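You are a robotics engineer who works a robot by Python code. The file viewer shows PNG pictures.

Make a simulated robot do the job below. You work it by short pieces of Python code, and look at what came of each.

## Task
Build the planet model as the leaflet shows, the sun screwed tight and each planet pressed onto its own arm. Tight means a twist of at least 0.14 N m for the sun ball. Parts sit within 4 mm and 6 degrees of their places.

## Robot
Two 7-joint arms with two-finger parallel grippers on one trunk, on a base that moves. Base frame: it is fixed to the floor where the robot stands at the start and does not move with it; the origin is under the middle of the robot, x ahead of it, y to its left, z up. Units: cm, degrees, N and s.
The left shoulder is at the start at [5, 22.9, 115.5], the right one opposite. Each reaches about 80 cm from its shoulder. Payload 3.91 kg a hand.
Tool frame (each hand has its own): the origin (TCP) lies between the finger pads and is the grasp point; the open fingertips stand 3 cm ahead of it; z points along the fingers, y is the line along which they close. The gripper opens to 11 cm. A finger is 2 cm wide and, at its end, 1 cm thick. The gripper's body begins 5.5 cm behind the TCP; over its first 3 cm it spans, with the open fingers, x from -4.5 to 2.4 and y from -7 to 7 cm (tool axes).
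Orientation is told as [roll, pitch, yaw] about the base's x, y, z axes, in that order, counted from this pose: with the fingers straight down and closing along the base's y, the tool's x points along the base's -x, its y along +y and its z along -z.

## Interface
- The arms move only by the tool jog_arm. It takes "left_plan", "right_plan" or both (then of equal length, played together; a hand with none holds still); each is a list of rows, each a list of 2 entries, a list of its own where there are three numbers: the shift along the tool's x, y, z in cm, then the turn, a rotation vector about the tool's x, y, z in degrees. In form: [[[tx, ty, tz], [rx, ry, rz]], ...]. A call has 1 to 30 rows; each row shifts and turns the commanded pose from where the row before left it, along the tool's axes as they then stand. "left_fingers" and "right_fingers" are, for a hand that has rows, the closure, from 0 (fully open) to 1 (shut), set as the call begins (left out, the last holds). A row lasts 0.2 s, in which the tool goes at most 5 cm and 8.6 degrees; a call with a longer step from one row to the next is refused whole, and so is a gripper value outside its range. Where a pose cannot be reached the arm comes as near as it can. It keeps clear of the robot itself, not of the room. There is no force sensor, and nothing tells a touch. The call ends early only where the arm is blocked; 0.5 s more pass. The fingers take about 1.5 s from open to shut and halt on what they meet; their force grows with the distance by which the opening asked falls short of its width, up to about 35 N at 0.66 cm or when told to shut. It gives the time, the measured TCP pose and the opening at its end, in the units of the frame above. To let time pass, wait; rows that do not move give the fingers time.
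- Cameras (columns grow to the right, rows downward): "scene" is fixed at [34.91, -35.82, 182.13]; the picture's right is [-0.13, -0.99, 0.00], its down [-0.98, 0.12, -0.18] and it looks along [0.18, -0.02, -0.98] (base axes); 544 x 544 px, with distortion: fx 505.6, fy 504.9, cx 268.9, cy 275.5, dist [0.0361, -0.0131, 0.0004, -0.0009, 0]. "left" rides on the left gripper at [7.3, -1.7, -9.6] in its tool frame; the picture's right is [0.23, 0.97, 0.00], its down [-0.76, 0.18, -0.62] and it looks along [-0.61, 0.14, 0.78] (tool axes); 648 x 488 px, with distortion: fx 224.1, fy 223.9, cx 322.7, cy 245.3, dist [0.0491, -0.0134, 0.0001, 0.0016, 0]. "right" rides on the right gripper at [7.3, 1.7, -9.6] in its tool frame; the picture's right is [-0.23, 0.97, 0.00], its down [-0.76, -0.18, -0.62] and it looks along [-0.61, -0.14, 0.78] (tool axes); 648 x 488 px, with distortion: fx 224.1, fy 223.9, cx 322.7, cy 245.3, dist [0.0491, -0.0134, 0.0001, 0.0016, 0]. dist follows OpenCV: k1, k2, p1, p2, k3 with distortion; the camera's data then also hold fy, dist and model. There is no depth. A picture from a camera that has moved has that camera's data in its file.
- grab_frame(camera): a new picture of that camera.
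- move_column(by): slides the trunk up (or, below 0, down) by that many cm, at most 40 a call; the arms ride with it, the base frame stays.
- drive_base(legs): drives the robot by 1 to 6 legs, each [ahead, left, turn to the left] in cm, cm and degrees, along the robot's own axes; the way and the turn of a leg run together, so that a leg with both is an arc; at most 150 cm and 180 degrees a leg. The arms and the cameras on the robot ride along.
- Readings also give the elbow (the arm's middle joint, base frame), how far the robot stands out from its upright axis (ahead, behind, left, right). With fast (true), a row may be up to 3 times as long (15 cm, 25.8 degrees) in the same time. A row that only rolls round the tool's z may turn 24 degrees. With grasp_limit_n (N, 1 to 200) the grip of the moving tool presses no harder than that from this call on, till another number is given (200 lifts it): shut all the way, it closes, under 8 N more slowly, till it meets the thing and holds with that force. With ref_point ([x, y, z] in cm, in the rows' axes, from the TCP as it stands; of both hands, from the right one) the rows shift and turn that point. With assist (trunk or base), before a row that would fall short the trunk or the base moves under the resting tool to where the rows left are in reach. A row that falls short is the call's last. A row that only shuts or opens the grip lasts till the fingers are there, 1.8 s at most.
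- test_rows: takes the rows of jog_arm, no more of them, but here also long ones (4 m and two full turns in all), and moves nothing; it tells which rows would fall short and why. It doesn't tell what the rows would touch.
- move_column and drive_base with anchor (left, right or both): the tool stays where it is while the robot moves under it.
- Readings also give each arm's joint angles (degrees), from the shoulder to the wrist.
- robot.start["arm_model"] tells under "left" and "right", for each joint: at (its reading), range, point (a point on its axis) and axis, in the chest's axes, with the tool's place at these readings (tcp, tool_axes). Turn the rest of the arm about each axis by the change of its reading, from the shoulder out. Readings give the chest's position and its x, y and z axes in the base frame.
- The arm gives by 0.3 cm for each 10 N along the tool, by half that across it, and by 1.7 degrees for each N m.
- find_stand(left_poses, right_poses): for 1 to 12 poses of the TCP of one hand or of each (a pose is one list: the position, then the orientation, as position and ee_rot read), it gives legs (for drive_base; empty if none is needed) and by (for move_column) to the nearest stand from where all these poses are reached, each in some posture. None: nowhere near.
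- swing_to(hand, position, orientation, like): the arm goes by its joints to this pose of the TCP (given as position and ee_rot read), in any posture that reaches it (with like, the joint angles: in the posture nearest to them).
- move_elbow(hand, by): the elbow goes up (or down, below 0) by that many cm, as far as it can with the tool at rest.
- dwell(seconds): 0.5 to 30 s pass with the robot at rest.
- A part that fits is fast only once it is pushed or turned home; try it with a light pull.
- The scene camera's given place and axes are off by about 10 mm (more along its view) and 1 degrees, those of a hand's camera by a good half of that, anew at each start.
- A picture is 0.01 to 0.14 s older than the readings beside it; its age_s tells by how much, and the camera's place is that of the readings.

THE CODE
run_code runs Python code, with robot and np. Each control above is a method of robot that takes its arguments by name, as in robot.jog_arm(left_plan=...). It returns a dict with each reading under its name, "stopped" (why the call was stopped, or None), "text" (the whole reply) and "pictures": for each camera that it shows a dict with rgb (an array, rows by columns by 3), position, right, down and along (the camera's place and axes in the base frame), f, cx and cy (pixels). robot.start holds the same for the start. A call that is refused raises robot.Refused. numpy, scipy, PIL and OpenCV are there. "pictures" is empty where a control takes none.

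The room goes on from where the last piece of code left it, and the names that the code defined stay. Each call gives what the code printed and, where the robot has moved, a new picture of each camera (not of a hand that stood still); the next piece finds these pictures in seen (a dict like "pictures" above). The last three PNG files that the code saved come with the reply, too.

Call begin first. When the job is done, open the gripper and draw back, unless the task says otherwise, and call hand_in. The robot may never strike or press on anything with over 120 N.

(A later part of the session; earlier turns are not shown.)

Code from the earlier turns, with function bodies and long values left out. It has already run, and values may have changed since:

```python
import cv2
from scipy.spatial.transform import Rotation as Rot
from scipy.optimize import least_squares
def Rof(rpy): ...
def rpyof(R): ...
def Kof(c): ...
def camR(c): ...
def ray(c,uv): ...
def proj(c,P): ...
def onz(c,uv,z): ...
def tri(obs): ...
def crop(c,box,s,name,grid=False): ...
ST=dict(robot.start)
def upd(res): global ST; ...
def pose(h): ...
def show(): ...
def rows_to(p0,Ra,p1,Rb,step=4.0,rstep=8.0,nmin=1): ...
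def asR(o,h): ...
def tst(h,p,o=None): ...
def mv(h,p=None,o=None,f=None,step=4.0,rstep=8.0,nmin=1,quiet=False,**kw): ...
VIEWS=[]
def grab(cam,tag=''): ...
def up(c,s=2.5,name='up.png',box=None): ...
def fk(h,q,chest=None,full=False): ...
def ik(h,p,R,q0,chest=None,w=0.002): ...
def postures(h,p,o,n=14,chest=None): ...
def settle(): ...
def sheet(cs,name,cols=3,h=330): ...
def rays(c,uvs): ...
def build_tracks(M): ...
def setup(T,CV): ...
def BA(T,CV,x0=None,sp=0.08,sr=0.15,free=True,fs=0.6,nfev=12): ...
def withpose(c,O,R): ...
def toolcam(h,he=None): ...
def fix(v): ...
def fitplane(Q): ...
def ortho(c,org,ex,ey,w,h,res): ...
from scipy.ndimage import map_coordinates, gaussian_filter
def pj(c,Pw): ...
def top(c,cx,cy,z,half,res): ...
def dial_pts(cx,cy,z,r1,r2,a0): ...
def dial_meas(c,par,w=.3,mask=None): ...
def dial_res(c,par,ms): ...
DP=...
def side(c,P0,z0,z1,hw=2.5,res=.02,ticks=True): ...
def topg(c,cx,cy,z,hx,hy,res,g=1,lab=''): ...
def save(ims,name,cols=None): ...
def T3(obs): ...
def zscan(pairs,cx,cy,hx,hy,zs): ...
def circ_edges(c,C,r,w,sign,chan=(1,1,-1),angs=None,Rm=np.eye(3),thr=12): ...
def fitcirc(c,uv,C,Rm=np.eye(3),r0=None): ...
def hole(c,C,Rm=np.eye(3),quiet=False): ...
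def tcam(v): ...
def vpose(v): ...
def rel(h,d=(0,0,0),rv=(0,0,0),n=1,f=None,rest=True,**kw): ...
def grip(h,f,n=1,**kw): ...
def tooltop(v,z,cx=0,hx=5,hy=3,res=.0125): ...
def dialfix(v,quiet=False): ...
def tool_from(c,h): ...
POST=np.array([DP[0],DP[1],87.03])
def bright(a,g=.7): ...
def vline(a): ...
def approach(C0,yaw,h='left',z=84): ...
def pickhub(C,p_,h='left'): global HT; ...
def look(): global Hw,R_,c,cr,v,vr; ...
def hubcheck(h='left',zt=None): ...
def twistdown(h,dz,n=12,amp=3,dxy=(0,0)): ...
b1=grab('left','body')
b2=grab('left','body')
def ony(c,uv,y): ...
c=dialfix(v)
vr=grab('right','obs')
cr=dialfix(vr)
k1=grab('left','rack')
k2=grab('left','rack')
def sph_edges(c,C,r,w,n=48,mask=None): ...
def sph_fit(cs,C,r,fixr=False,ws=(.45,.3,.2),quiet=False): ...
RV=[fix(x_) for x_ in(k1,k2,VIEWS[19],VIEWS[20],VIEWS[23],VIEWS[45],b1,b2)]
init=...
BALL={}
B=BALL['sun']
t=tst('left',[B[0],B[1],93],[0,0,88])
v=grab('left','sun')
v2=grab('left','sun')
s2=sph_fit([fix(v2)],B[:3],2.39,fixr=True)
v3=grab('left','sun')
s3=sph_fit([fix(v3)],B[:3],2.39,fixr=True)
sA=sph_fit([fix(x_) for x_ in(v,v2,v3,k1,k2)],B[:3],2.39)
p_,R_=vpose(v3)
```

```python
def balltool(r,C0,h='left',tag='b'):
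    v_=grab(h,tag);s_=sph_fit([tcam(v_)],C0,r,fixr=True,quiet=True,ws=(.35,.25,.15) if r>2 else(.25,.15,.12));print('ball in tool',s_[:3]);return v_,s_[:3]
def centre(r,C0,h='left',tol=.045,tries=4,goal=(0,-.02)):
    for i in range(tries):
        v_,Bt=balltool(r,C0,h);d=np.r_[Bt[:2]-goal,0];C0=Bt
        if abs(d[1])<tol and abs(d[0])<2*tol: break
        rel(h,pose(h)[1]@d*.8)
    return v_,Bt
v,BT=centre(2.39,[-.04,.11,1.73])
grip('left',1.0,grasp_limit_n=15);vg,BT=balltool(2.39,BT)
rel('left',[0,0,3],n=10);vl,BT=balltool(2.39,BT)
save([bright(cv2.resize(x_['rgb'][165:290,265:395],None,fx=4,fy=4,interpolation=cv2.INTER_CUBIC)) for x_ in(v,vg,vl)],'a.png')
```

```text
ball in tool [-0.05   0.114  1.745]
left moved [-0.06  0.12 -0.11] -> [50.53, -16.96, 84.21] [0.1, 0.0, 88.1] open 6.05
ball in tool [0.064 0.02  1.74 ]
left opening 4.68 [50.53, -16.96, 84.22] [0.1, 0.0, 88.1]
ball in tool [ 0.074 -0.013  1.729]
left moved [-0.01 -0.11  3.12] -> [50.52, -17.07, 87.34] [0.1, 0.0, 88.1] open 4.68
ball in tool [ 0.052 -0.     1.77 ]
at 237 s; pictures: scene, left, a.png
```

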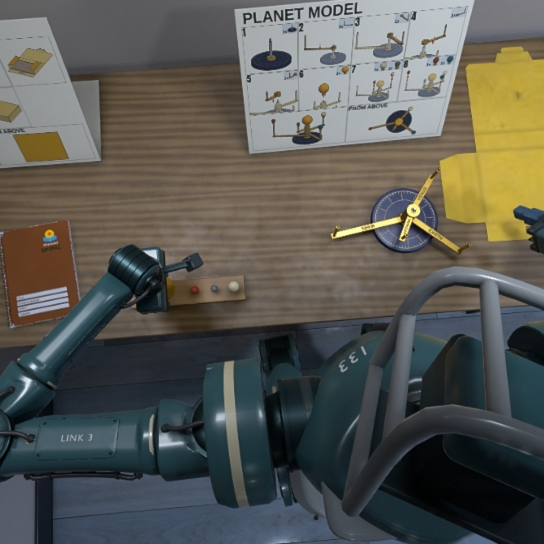

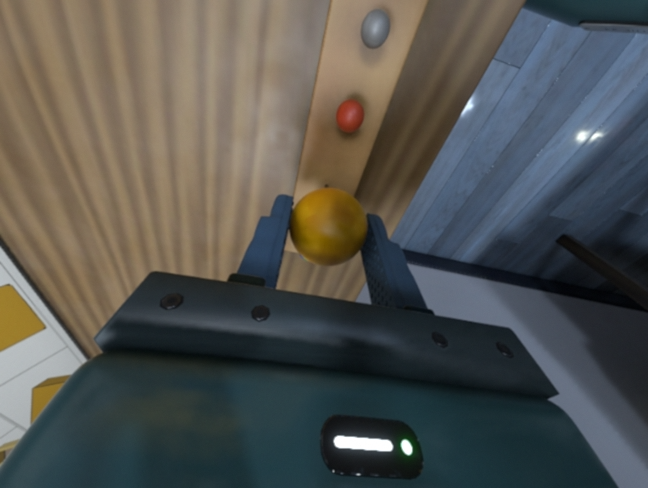

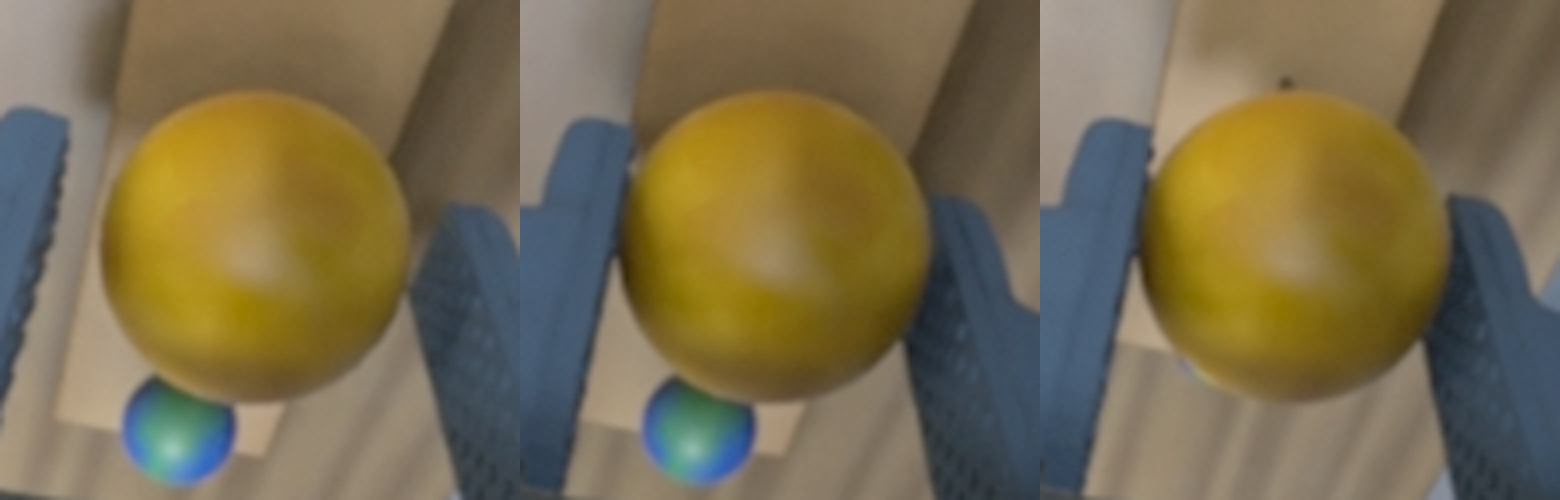

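```python
mv('left',[52,-19,99],[0,0,88],step=3)
mv('left',[59.46,-68,99],[0,0,141],step=3)
mv('left',[59.46,-68,93.6],[0,0,141],step=1.5);settle()
def look2(z0=83,z1=92,hw=4,res=.01,r=2.39,T=None):
    global v,c,Bw,R_,vr,cr,p_
    T=POST if T is None else T
    v=grab('left','sun');c=dialfix(v,True);p_,R_=tool_from(c,'left');s_=sph_fit([tcam(v)],BT,r,fixr=True,quiet=True,ws=(.25,.15))[:3];Bw=p_+R_@BT
    print('ball seen',s_,'world',Bw,'off',Bw[:2]-T[:2],'rpy',rpyof(R_),'read',ST['left_position'],ST['left_ee_rot'])
    vr=grab('right','obs');cr=dialfix(vr,True);return vline(bright(side(cr,T,z0,z1,hw=hw,res=res)))
a1=look2()
mv('left',[59.46,-68,93.6],[0,0,231]);settle();a2=look2();save([a1,a2],'a.png');show()
```

```text
left at [ 51.81 -19.08  98.98] [0.2, 0.0, 88.0] err [-0.19 -0.08 -0.02] rot err 0.2 open 4.68
left at [ 59.44 -67.93  98.97] [0.0, 0.4, 141.1] err [-0.02  0.07 -0.03] rot err 0.41 open 4.68
left at [ 59.38 -67.87  93.64] [-0.1, -0.3, 140.9] err [-0.08  0.13  0.04] rot err 0.33 open 4.68
ball seen [ 0.078 -0.001  1.773] world [ 59.375 -67.902  91.898] off [-0.089  0.102] rpy [ -0.094  -0.304 140.992] read [59.4, -67.88, 93.63] [-0.1, -0.2, 140.9]
left at [ 59.49 -68.06  93.73] [-0.1, -0.1, -129.2] err [ 0.03 -0.06  0.13] rot err 0.25 open 4.68
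ball seen [ 0.12  -0.038  1.666] world [ 59.527 -68.02   91.872] off [ 0.063 -0.016] rpy [   0.015   -0.153 -129.2  ] read [59.5, -68.06, 93.72] [-0.1, -0.1, -129.2]
left [59.5, -68.06, 93.72] [-0.1, -0.1, -129.2] open 4.68 q [84.7, -12.5, -87.2, 73.1, -96.0, 92.2, 136.4] elb [55.47, -38.55, 111.73]
right [54.94, -89.16, 87.89] [0.0, -38.0, 25.0] open 0.01 q [13.5, 108.2, -52.8, 130.8, -128.1, 13.2, -147.1] elb [24.4, -104.94, 122.84]
t 247.3 robot [20.71, -52.17, -0.2] chest [20.58, -52.2, 114.3]
at 247 s; pictures: scene, left, a.png
```

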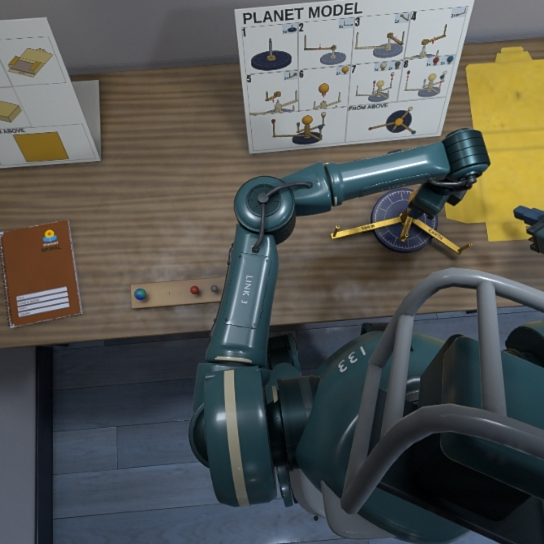

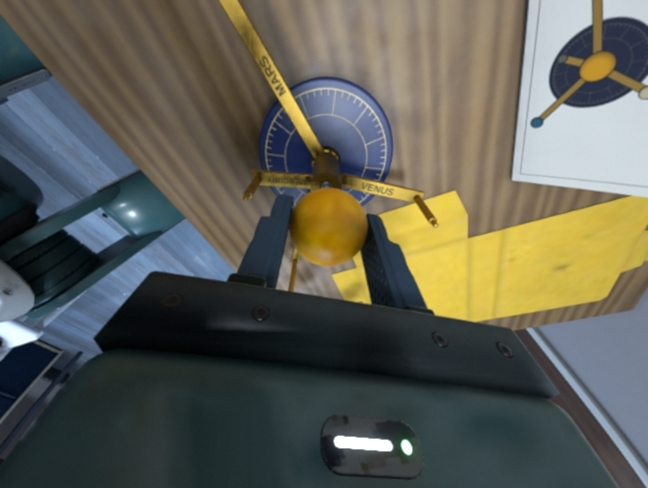

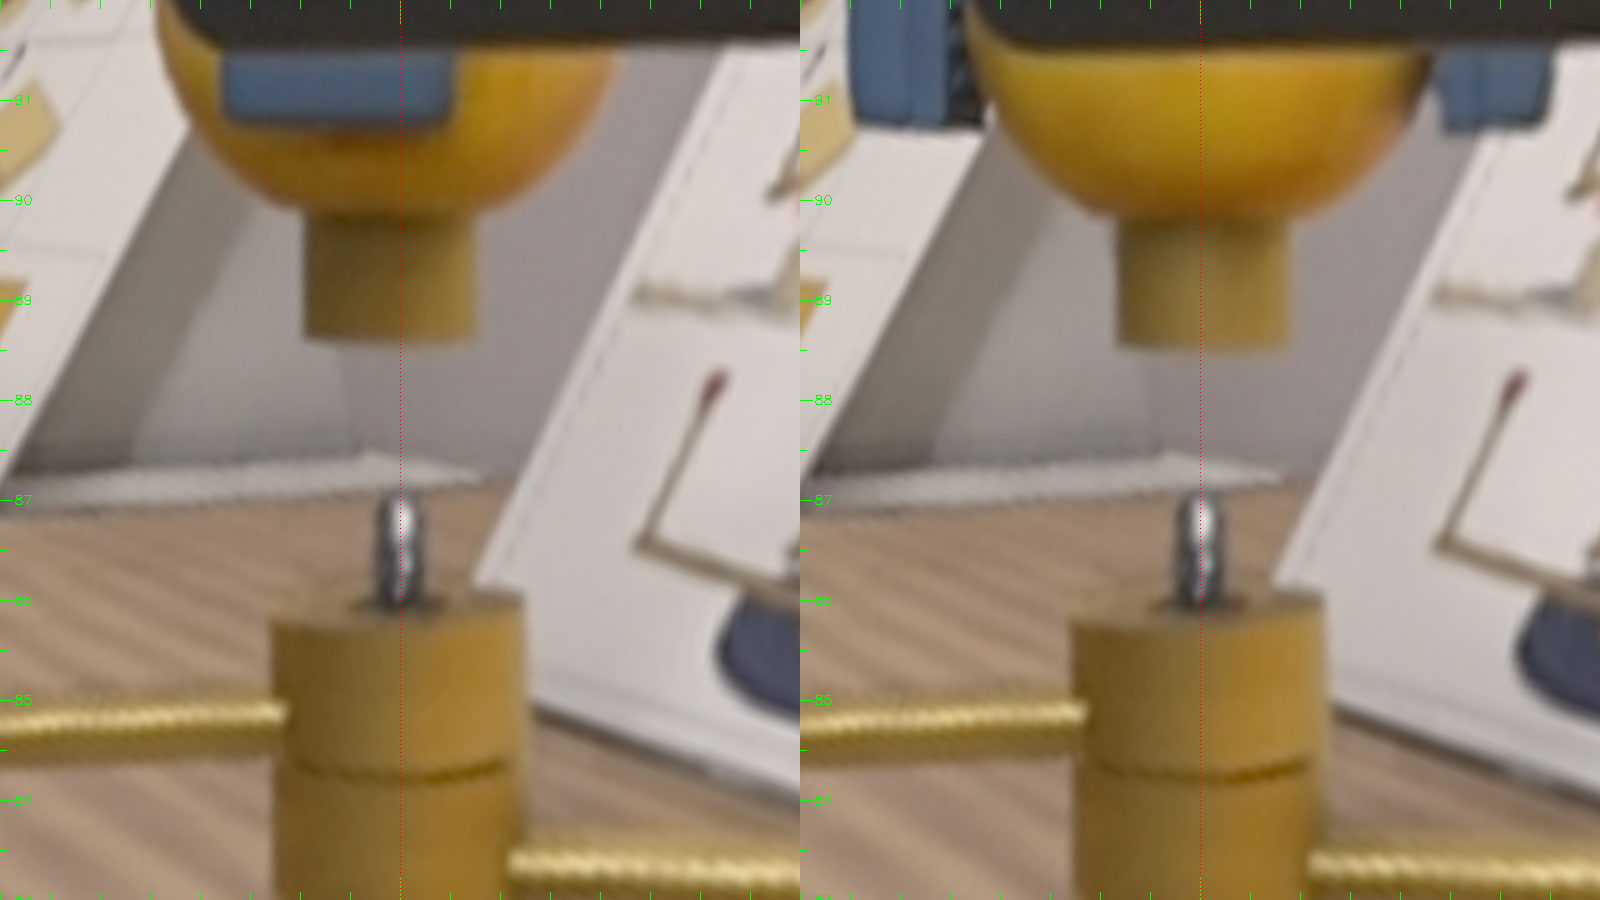

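```python
BT=np.array([.09,-.015,1.70])
mv('left',[59.46,-68,93.6],[0,0,255]);settle();a1=look2()
rel('left',[POST[0]-Bw[0],POST[1]-Bw[1],-1.15],n=5);a2=look2();save([a1,a2],'a.png');show()
```

```text
left at [ 59.61 -67.95  93.42] [0.1, -0.1, -104.8] err [ 0.15  0.05 -0.18] rot err 0.25 open 4.68
ball seen [ 0.095 -0.006  1.711] world [ 59.537 -67.857  91.821] off [0.073 0.147] rpy [   0.092   -0.23  -104.903] read [59.62, -67.95, 93.46] [-0.2, -0.3, -105.0]
left moved [-0.23 -0.17 -1.12] -> [59.39, -68.12, 92.34] [-0.2, -0.3, -105.0] open 4.68
ball seen [ 0.094 -0.006  1.71 ] world [ 59.402 -67.976  90.643] off [-0.063  0.029] rpy [   0.049   -0.22  -104.902] read [59.39, -68.12, 92.34] [-0.2, -0.3, -105.0]
left [59.39, -68.12, 92.34] [-0.2, -0.3, -105.0] open 4.68 q [83.0, -12.5, -87.8, 73.2, -97.5, 91.4, 160.8] elb [55.06, -38.06, 110.93]
right [54.94, -89.16, 87.89] [0.0, -38.0, 25.0] open 0.01 q [13.5, 108.2, -52.8, 130.8, -128.1, 13.2, -147.1] elb [24.4, -104.94, 122.84]
t 250.7 robot [20.71, -52.17, -0.2] chest [20.58, -52.2, 114.3]
at 251 s; pictures: scene, left, a.png
```

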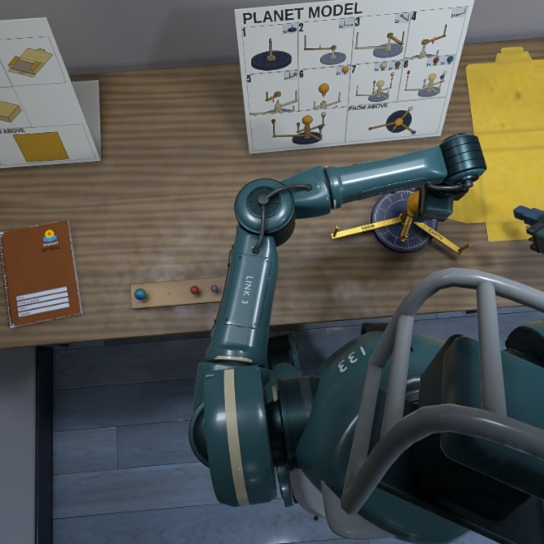

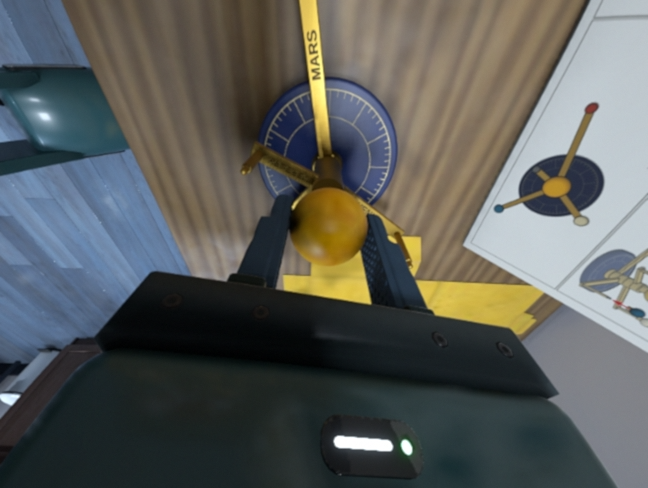

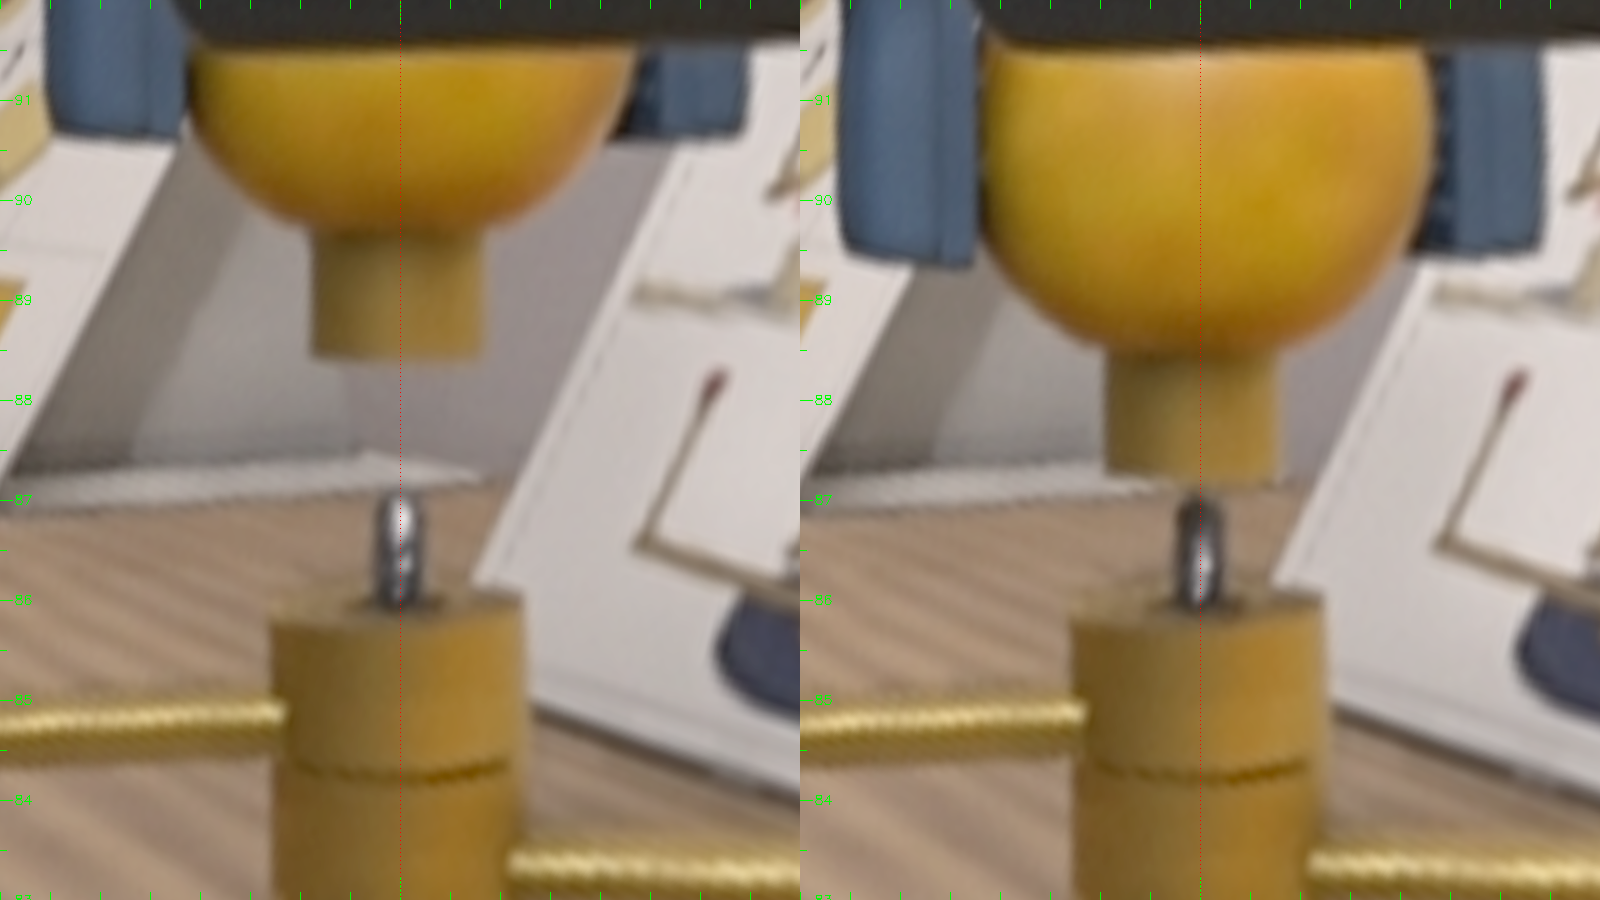

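```python
ims=[]
rel('left',[.05,-.03,-.3],n=2);ims.append(look2(84.5,90,hw=2))
rel('left',[0,0,-.25],n=2);ims.append(look2(84.5,90,hw=2))
rel('left',[0,0,-.2],n=2);ims.append(look2(84.5,90,hw=2))
save(ims,'a.png')
```

```text
left moved [ 0.1  -0.05 -0.18] -> [59.49, -68.17, 92.16] [-0.2, -0.3, -105.0] open 4.68
ball seen [ 0.094 -0.004  1.705] world [ 59.508 -68.069  90.383] off [ 0.044 -0.065] rpy [  -0.014   -0.119 -104.925] read [59.49, -68.17, 92.16] [-0.2, -0.3, -105.0]
left moved [-0.03  0.1  -0.43] -> [59.46, -68.07, 91.73] [-0.1, -0.2, -105.0] open 4.68
ball seen [ 0.098 -0.013  1.702] world [ 59.432 -68.057  90.153] off [-0.032 -0.052] rpy [   0.036   -0.137 -104.949] read [59.46, -68.07, 91.73] [-0.1, -0.2, -105.0]
left moved [-0.04  0.05 -0.02] -> [59.42, -68.02, 91.71] [-0.2, -0.2, -105.0] open 4.68
ball seen [ 0.099 -0.012  1.703] world [ 59.42  -68.042  90.04 ] off [-0.045 -0.037] rpy [   0.074   -0.221 -104.976] read [59.42, -68.02, 91.71] [-0.2, -0.2, -105.0]
at 255 s; pictures: scene, left, a.png
```

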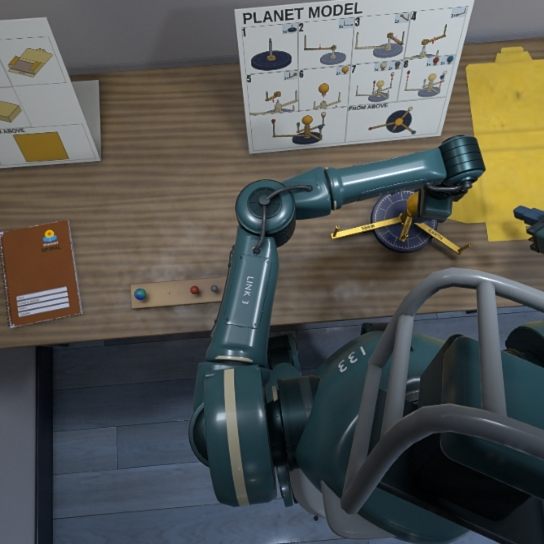

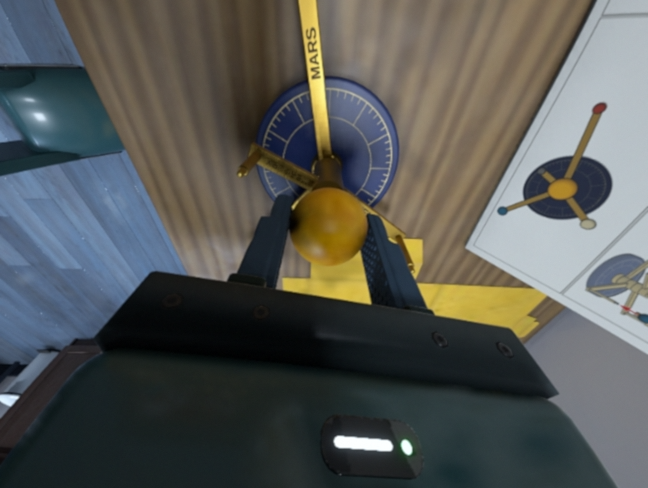

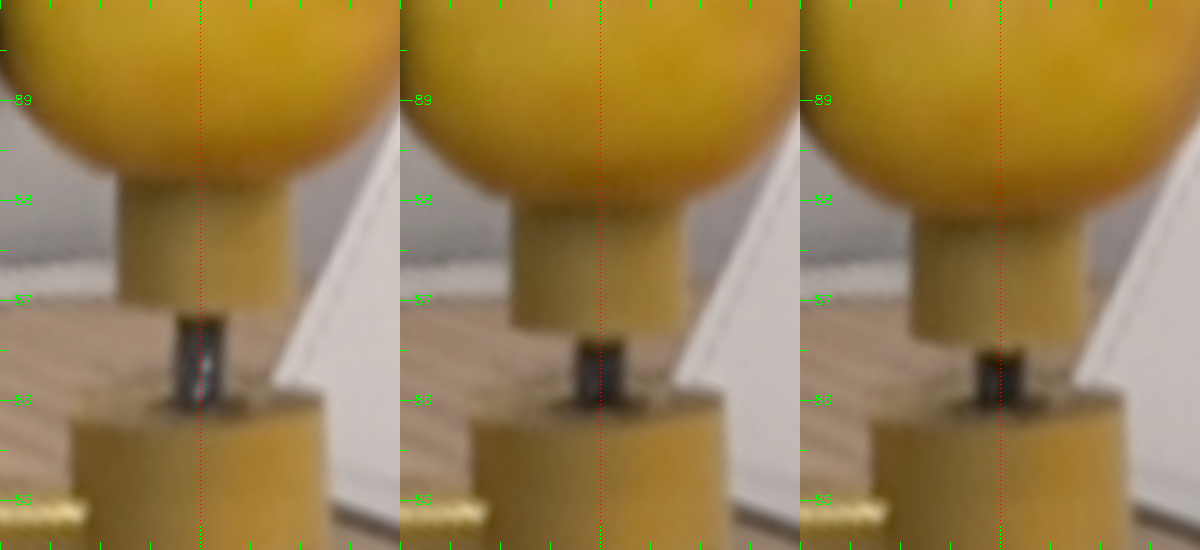

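```python
ims=[]
rel('left',[0.02,0.02,-.15],n=2);ims.append(look2(84.5,90,hw=2))
def spin(h,deg,dz=0,step=12,ref=None,**kw):
    # deg>0: clockwise seen from above (about tool +z, which points down)
    n=int(np.ceil(abs(deg)/step));p0,R=pose(h);rows=[]
    for i in range(n):
        Rn=Rot.from_euler('z',-deg/n,degrees=True).as_matrix()@R
        rows.append([[float(x_) for x_ in R.T@np.array([0,0,dz/n])],[0,0,float(deg/n)]]);R=R@Rot.from_euler('z',deg/n,degrees=True).as_matrix()
    if ref is not None: kw['ref_point']=[float(x_) for x_ in ref]
    for i in range(0,n,30):
        res=upd(robot.jog_arm(**{h+'_plan':rows[i:i+30]},**kw))
        if res.get('stopped'): break
    settle();print(h,'spun',deg,'->',ST[h+'_position'],ST[h+'_ee_rot'],'q7',ST[h+'_joint angles'][6],'open',ST[h+'_opening'])
spin('left',120,dz=-.03,step=8,ref=BT);ims.append(look2(84.5,90,hw=2))
save(ims,'a.png')
```

```text
left moved [-0.07 -0.07 -0.19] -> [59.35, -68.09, 91.52] [-0.2, -0.3, -105.0] open 4.68
ball seen [ 0.114 -0.02   1.684] world [ 59.412 -68.034  89.867] off [-0.053 -0.03 ] rpy [   0.118   -0.253 -104.949] read [59.35, -68.09, 91.52] [-0.2, -0.3, -105.0]
left spun 120 -> [59.5, -68.06, 91.49] [-0.1, -0.1, 135.1] q7 41.2 open 4.68
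ball seen [ 0.114 -0.028  1.694] world [ 59.451 -68.019  89.664] off [-0.014 -0.014] rpy [ -0.036  -0.107 135.254] read [59.5, -68.06, 91.49] [-0.1, -0.1, 135.1]
at 260 s; pictures: scene, left, a.png
```

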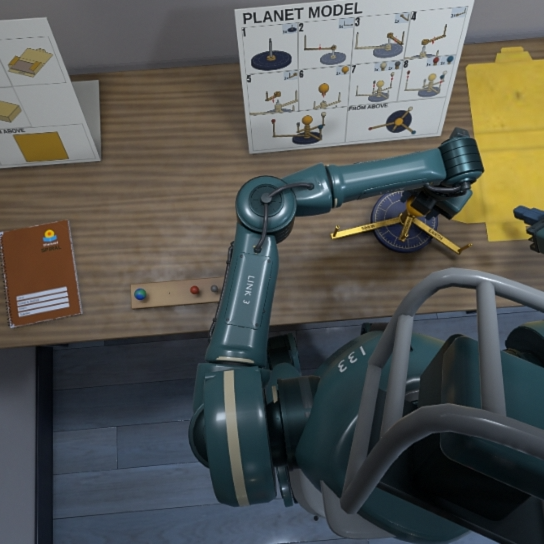

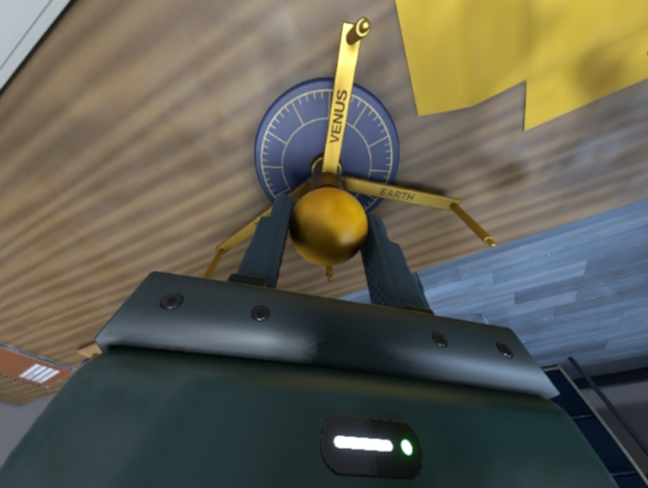

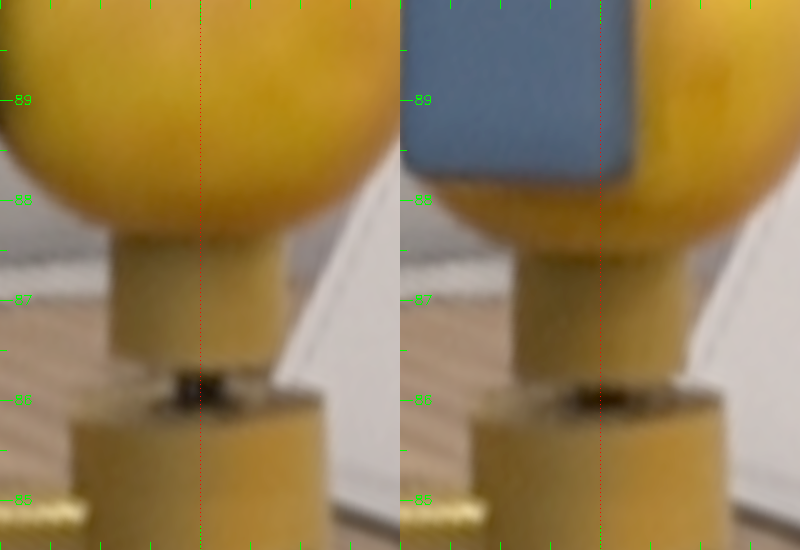

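```python
ims=[look2(84.5,90,hw=2)]
rel('left',[0,0,-.2],n=2);ims.append(look2(84.5,90,hw=2))
save(ims,'a.png')
```

```text
ball seen [ 0.116 -0.032  1.688] world [ 59.451 -68.02   89.664] off [-0.014 -0.015] rpy [ -0.04   -0.11  135.252] read [59.5, -68.06, 91.49] [-0.1, -0.1, 135.1]
left moved [0. 0. 0.] -> [59.5, -68.06, 91.49] [-0.1, -0.1, 135.1] open 4.68
ball seen [ 0.114 -0.029  1.693] world [ 59.449 -68.021  89.661] off [-0.015 -0.017] rpy [ -0.052  -0.098 135.256] read [59.5, -68.06, 91.49] [-0.1, -0.1, 135.1]
at 261 s; pictures: scene, a.png
```

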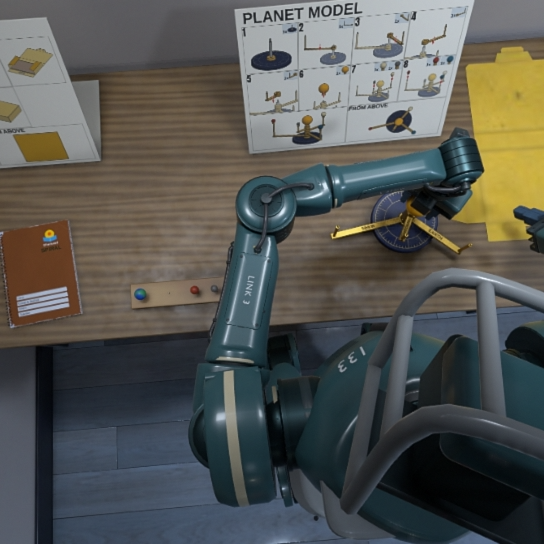

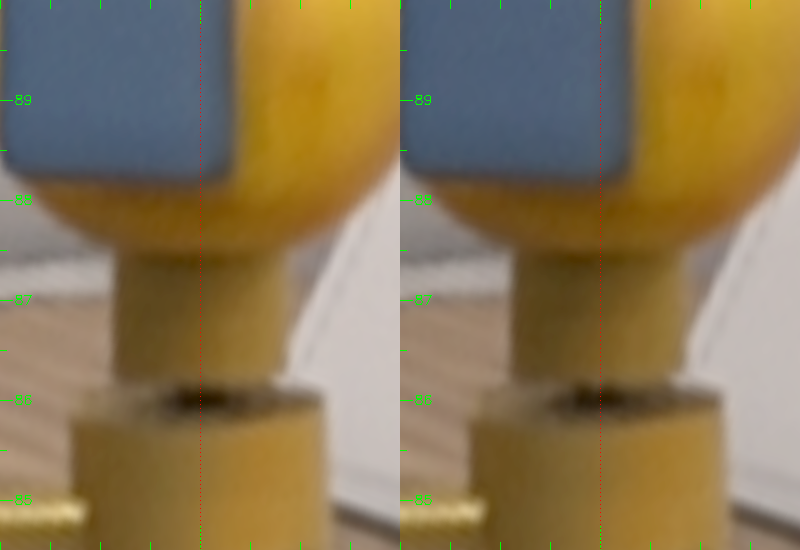

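```python
ims=[look2(84.5,90,hw=2)]
for k in range(2):
    spin('left',95,dz=0,step=8,ref=BT);ims.append(look2(84.5,90,hw=2))
save(ims,'a.png')
```

```text
ball seen [ 0.115 -0.029  1.686] world [ 59.45  -68.021  89.661] off [-0.015 -0.017] rpy [ -0.048  -0.097 135.26 ] read [59.5, -68.06, 91.49] [-0.1, -0.1, 135.1]
left spun 95 -> [59.53, -67.96, 91.31] [-0.1, 0.1, 39.9] q7 -54.2 open 4.68
ball seen [ 0.088 -0.003  1.742] world [ 59.481 -67.975  89.657] off [0.016 0.029] rpy [ 0.036  0.125 39.991] read [59.53, -67.96, 91.31] [-0.1, 0.1, 39.9]
left spun 95 -> [59.59, -68.07, 91.37] [0.0, 0.1, -55.3] q7 -149.7 open 4.68
ball seen [0.072 0.004 1.743] world [ 59.462 -68.005  89.619] off [-0.002 -0.   ] rpy [  0.12    0.138 -55.268] read [59.59, -68.07, 91.37] [0.0, 0.1, -55.3]
at 267 s; pictures: scene, left, a.png
```

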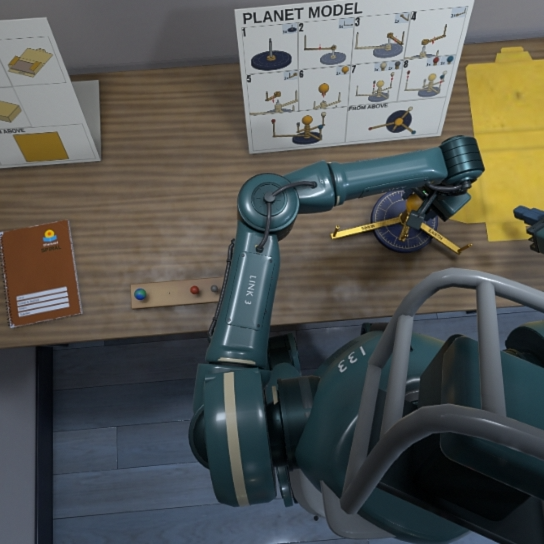

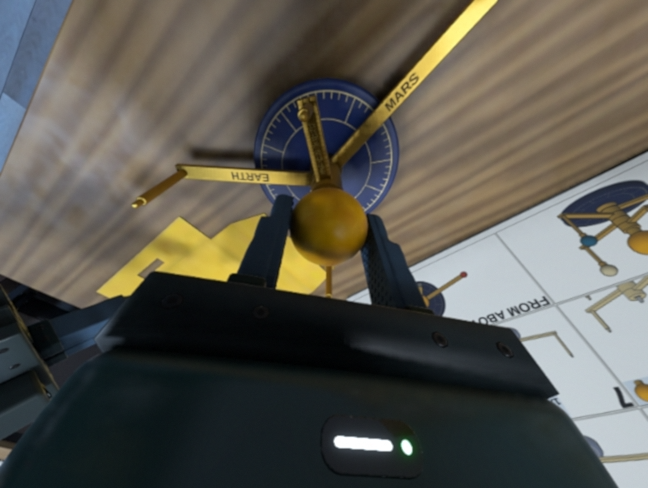

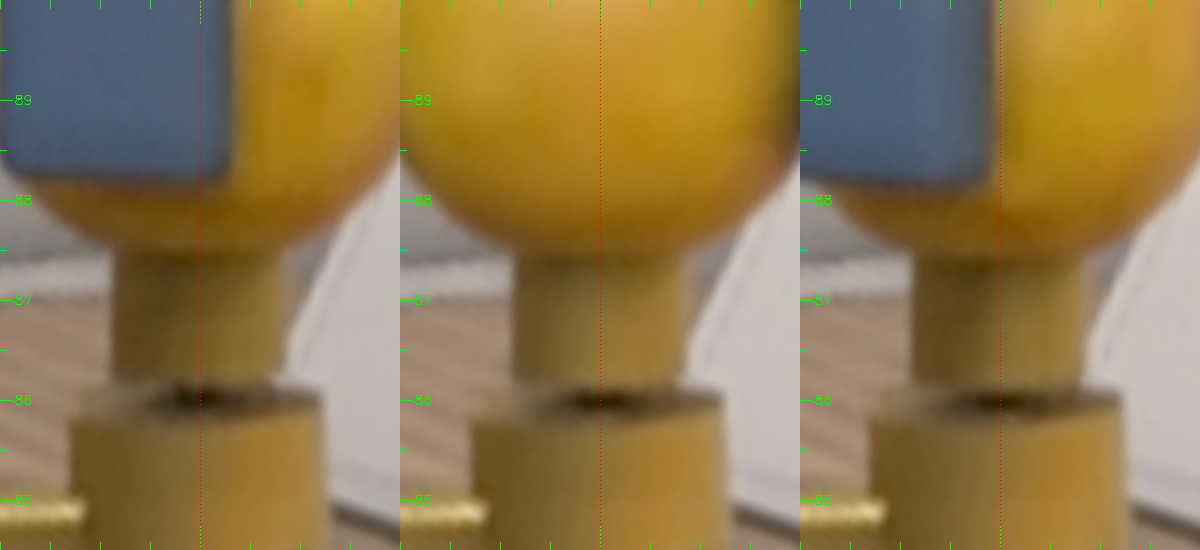

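```python
def neckz(cr):
    a=side(cr,POST,85.5,87.2,hw=1.2,res=.01,ticks=False).astype(float);out=[]
    for x0,x1 in((105,135),(50,75),(170,195)):
        g=a[:,x0:x1].mean(1);out.append(g)
    g=out[0];y=g[:,0]+g[:,1];d=np.gradient(gaussian_filter(y,1.5));k=d[40:140].argmin()+40
    w=np.clip(-d-(-d[k])*.6,0,None);w[np.abs(np.arange(len(d))-k)>15]=0
    return 87.2-(w*np.arange(len(d))).sum()/w.sum()*.01
def dialangle(v):
    c=fix(v);p=DP.copy()
    for w in(.45,.3):
        ms=dial_meas(c,p,w);r=least_squares(lambda z_:dial_res(c,np.r_[z_[:3],DP[3:5],z_[3]],ms),p[[0,1,2,5]],loss='cauchy',f_scale=.2);p=np.r_[r.x[:3],DP[3:5],r.x[3]]
    return p[[0,1,2,5]]
def st(ims=None):
    global v,vr,cr,c
    v=grab('left','sun');vr=grab('right','obs');cr=dialfix(vr,True);c=dialfix(v,True);p_,R_=tool_from(c,'left');Bt=sph_fit([tcam(v)],BT,2.39,fixr=True,quiet=True,ws=(.25,.15))[:3]
    print('   neck %.3f'%neckz(cr),'dial',dialangle(v),'ball tool',Bt,'tcp off',(p_+R_@[0,0,1.7])-POST)
    if ims is not None: ims.append(vline(bright(side(cr,POST,84.5,90,hw=2,res=.01))))
    return p_,R_,Bt
def rewind(deg,limit=8):
    global BT
    grip('left',0.46);spin('left',-deg,step=20)
    v_,BT=centre(2.39,BT,tol=.06,tries=3,goal=(0,-.015))
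    grip('left',1.0,grasp_limit_n=limit)
ims=[];st(ims)
rewind(310);st(ims)
for k in range(2):
    spin('left',155,dz=-.035,step=10,ref=BT);st(ims)
save(ims,'a.png')
```

```text
neck 86.092 dial [ 59.549 -67.906  79.478  -2.896] ball tool [0.067 0.005 1.749] tcp off [ 0.062 -0.065  2.587]
left opening 5.99 [59.55, -68.14, 91.24] [0.0, 0.1, -54.8]
left spun -310 -> [59.55, -68.01, 91.24] [0.0, 0.3, -104.7] q7 160.2 open 5.99
ball in tool [ 0.083 -0.106  1.655]
left moved [-0.08 -0.05 -0.01] -> [59.47, -68.06, 91.23] [0.0, 0.1, -104.9] open 5.99
ball in tool [ 0.097 -0.004  1.65 ]
left opening 4.7 [59.48, -68.06, 91.22] [0.0, 0.1, -104.9]
   neck 86.082 dial [ 59.562 -67.947  79.461  -2.931] ball tool [ 0.097 -0.01   1.656] tcp off [ 0.012 -0.108  2.535]
left spun 155 -> [59.46, -67.9, 91.25] [-0.2, 0.2, 100.0] q7 6.0 open 4.7
   neck 86.058 dial [ 59.534 -68.136  79.46   -3.01 ] ball tool [ 0.099 -0.007  1.649] tcp off [-0.031  0.082  2.49 ]
left spun 155 -> [59.63, -68.1, 91.29] [0.1, -0.3, -55.2] q7 -149.2 open 4.7
   neck 86.018 dial [ 59.538 -67.95   79.571  -2.876] ball tool [ 0.073 -0.     1.71 ] tcp off [ 0.079 -0.061  2.474]
at 284 s; pictures: scene, a.png
```

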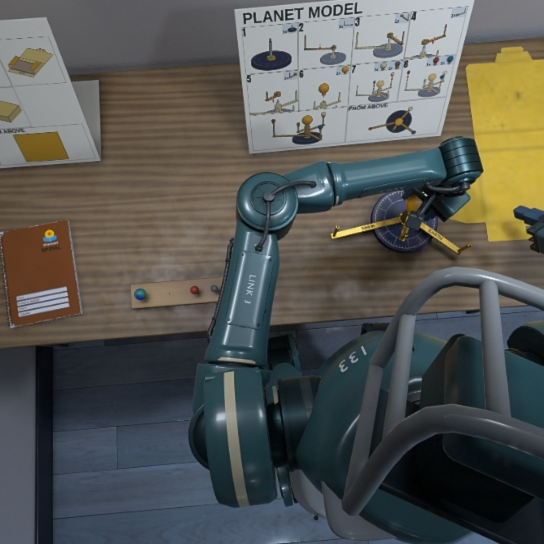

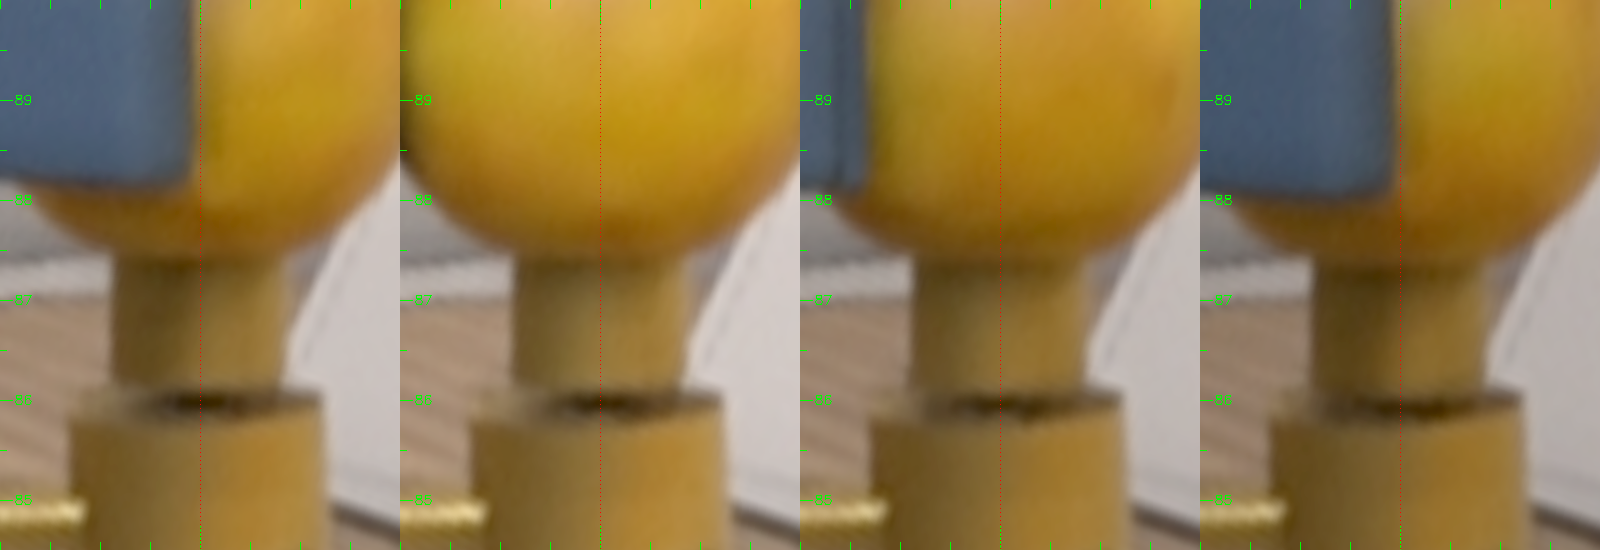

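```python
ARM={'mars':[97.,80.6,(7,14)],'earth':[227.,82.0,(4.5,11)],'venus':[-37.5,83.4,(3.5,8)],'mercury':[152.,84.85,(2.5,4.9)]}
def heading(c,name,w=14,a0=None):
    h0,z,(r0,r1)=ARM[name];h0=h0 if a0 is None else a0;rs=np.linspace(r0,r1,14);res=[]
    rgb=c['rgb'].astype(float);Y=(np.minimum(rgb[...,0],rgb[...,1]*1.15)-rgb[...,2])/(rgb.sum(2)/3+15);H,W=Y.shape
    for r in rs:
        hw=np.degrees(1.0/r);an=h0+np.linspace(-w-hw,w+hw,241);Pw=np.c_[POST[0]+r*np.cos(np.radians(an)),POST[1]+r*np.sin(np.radians(an)),np.full(len(an),z-.03*r)]
        uv=pj(c,Pw);y=map_coordinates(Y,[uv[:,1],uv[:,0]],order=1,cval=0);da=an[1]-an[0];k=int(round(np.degrees(.55/r)/da));m=max(2,k//2)
        best=None
        for i in range(k+m,len(an)-k-m):
            l_=y[i-k:i-k+m].mean()-y[i-k-m:i-k].mean();r_=y[i+k-m:i+k].mean()-y[i+k:i+k+m].mean();s_=min(l_,r_)+.3*(l_+r_)
            if best is None or s_>best[0]: best=(s_,an[i],min(l_,r_))
        if best[2]>.1: res.append(best[1])
    return (round(float(np.median(res)),1),len(res)) if len(res)>=4 else None
def heads(c): return {n_:heading(c,n_) for n_ in ARM}
for x_ in [x_ for x_ in VIEWS if x_['cam']=='left'][-9:]: print(heads(dialfix(x_,True)))
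```

```text
{'mars': (96.0, 12), 'earth': (227.1, 12), 'venus': (-39.2, 13), 'mercury': None}
{'mars': None, 'earth': (226.1, 10), 'venus': (-38.4, 12), 'mercury': (150.2, 12)}
{'mars': (96.5, 12), 'earth': (226.2, 14), 'venus': None, 'mercury': (151.1, 14)}
{'mars': (96.4, 11), 'earth': (226.2, 14), 'venus': None, 'mercury': (151.1, 14)}
{'mars': (96.5, 8), 'earth': None, 'venus': None, 'mercury': (151.2, 14)}
{'mars': (96.5, 8), 'earth': None, 'venus': None, 'mercury': (151.3, 14)}
{'mars': (96.5, 8), 'earth': None, 'venus': (-38.1, 4), 'mercury': (151.2, 14)}
{'mars': (96.2, 6), 'earth': (226.6, 13), 'venus': (-39.7, 9), 'mercury': None}
{'mars': (96.4, 13), 'earth': (226.0, 14), 'venus': None, 'mercury': (150.7, 14)}
at 284 s; pictures: none, as the robot has not moved
```

```python
REF={'mars':96.4,'earth':226.3,'venus':-38.7,'mercury':151.0}
def obsdiff(a,b):
    A=gaussian_filter(a['rgb'].astype(float).mean(2),1);B_=gaussian_filter(b['rgb'].astype(float).mean(2),1);A*=B_.mean()/A.mean();return np.abs(A-B_)
def stroke(parts=4,ims=None):
    rewind(310)
    for k in range(parts):
        spin('left',310/parts,dz=-.06/parts,step=10,ref=BT);st(ims);hd=heads(c);da=dialangle(v)[3];print('   ',hd)
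        if abs(da-DP[5])>.8 or any(hd[n_] and hd[n_][1]>=7 and abs(hd[n_][0]-REF[n_])>2.5 for n_ in REF): print('CHANGE');return True
    return False
ims=[]
ch=stroke(3,ims)
save(ims,'a.png')
```

```text
left opening 5.97 [59.53, -67.97, 91.29] [0.1, -0.1, -55.0]
left spun -310 -> [59.53, -68.11, 91.34] [-0.1, 0.3, -104.9] q7 160.1 open 5.97
ball in tool [ 0.053 -0.158  1.705]
left moved [-0.01  0.14 -0.12] -> [59.52, -67.97, 91.22] [-0.1, 0.3, -104.9] open 5.97
ball in tool [-0.03   0.033  1.721]
left opening 4.67 [59.55, -67.98, 91.22] [-0.1, 0.3, -104.9]
left spun 103.33333333333333 -> [59.42, -68.03, 91.3] [-0.1, 0.2, 151.7] q7 57.6 open 4.67
   neck 85.995 dial [ 59.458 -68.057  79.521  -3.088] ball tool [-0.026 -0.007  1.748] tcp off [-0.005 -0.045  2.467]
    {'mars': (96.2, 14), 'earth': (226.5, 12), 'venus': (-40.0, 10), 'mercury': None}
left spun 103.33333333333333 -> [59.48, -67.98, 91.19] [0.0, -0.1, 48.5] q7 -45.6 open 4.67
   neck 85.963 dial [ 59.476 -68.053  79.476  -2.975] ball tool [-0.028 -0.002  1.775] tcp off [-0.015  0.019  2.487]
    {'mars': None, 'earth': (225.7, 14), 'venus': (-39.1, 12), 'mercury': (149.6, 11)}
left spun 103.33333333333333 -> [59.49, -67.93, 91.19] [0.2, 0.0, -54.6] q7 -148.6 open 4.67
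   neck 85.918 dial [ 59.486 -67.996  79.514  -3.042] ball tool [-0.032  0.005  1.822] tcp off [0.018 0.022 2.481]
    {'mars': (96.5, 10), 'earth': (225.8, 14), 'venus': None, 'mercury': (150.4, 13)}
at 302 s; pictures: scene, a.png
```

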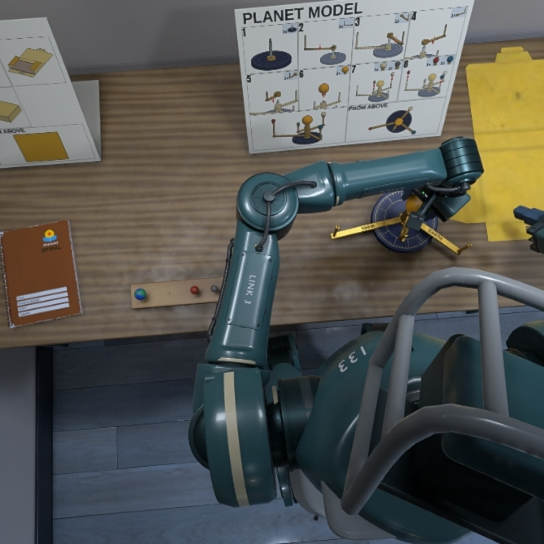

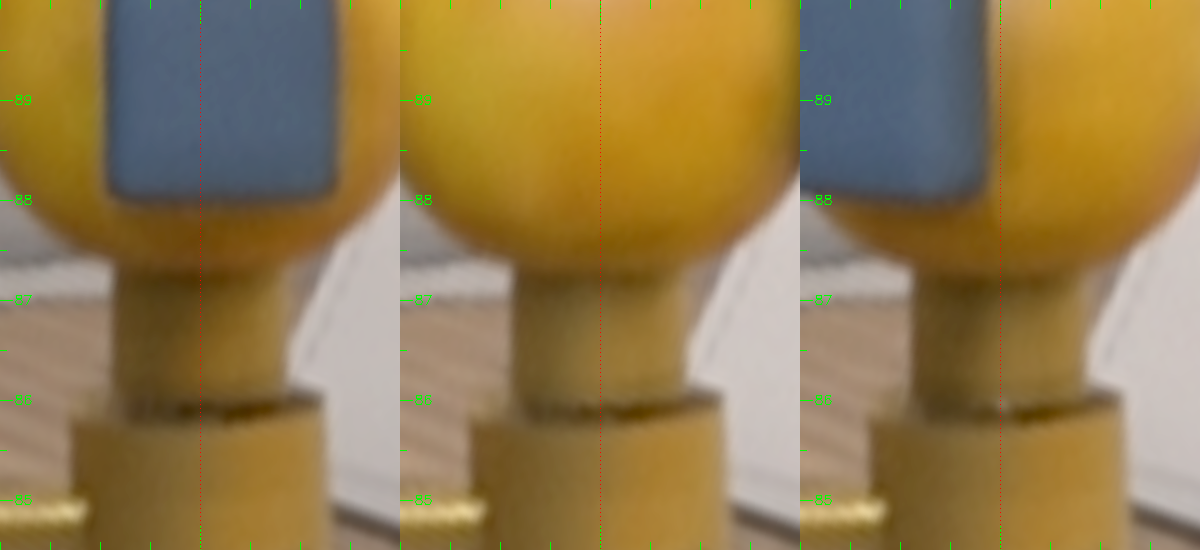

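```python
ims=[]
ch=stroke(6,ims)
save(ims,'a.png',cols=3 if len(ims)>3 else None)
```

```text
left opening 5.94 [59.5, -67.93, 91.19] [0.2, 0.0, -54.6]
left spun -310 -> [59.5, -67.96, 91.36] [0.3, -0.1, -104.7] q7 160.5 open 5.94
ball in tool [0.008 0.037 1.818]
left opening 4.7 [59.54, -67.96, 91.37] [0.3, -0.1, -104.7]
left spun 51.666666666666664 -> [59.55, -67.96, 91.19] [0.1, 0.3, -156.3] q7 109.4 open 4.7
   neck 85.915 dial [ 59.598 -68.121  79.443  -2.926] ball tool [-0.004 -0.014  1.816] tcp off [ 0.01  -0.02   2.529]
    {'mars': (96.2, 14), 'earth': None, 'venus': (-40.4, 14), 'mercury': None}
left spun 51.666666666666664 -> [59.55, -67.99, 91.17] [0.1, 0.3, 152.0] q7 57.8 open 4.7
   neck 85.925 dial [ 59.561 -68.06   79.458  -3.01 ] ball tool [-0.009 -0.01   1.851] tcp off [ 0.005 -0.042  2.51 ]
    {'mars': (96.1, 14), 'earth': (226.3, 13), 'venus': (-40.3, 10), 'mercury': None}
left spun 51.666666666666664 -> [59.52, -68.01, 91.16] [0.0, 0.2, 100.5] q7 6.2 open 4.7
   neck 85.895 dial [ 59.538 -68.105  79.46   -3.044] ball tool [ 0.005 -0.008  1.824] tcp off [-0.016  0.     2.503]
    {'mars': (96.2, 6), 'earth': (226.0, 13), 'venus': (-39.8, 8), 'mercury': None}
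left spun 51.666666666666664 -> [59.5, -68.01, 91.15] [0.1, -0.1, 48.7] q7 -45.8 open 4.7
   neck 85.888 dial [ 59.491 -68.094  79.441  -3.018] ball tool [-0.021 -0.005  1.877] tcp off [-0.012  0.019  2.499]
    {'mars': None, 'earth': (225.5, 14), 'venus': (-39.3, 12), 'mercury': (149.3, 11)}
left spun 51.666666666666664 -> [59.56, -68.0, 91.27] [0.1, -0.1, -3.2] q7 -97.4 open 4.7
   neck 85.882 dial [ 59.536 -68.005  79.553  -3.055] ball tool [-0.033 -0.01   1.941] tcp off [0.011 0.048 2.483]
    {'mars': (96.5, 11), 'earth': (225.3, 11), 'venus': None, 'mercury': (149.6, 10)}
left spun 51.666666666666664 -> [59.56, -67.98, 91.25] [0.1, -0.3, -54.6] q7 -148.5 open 4.7
   neck 85.868 dial [ 59.532 -67.934  79.505  -3.097] ball tool [-0.035  0.003  1.888] tcp off [0.014 0.009 2.464]
    {'mars': (96.3, 10), 'earth': (225.6, 14), 'venus': None, 'mercury': (150.2, 13)}
at 321 s; pictures: scene, a.png
```

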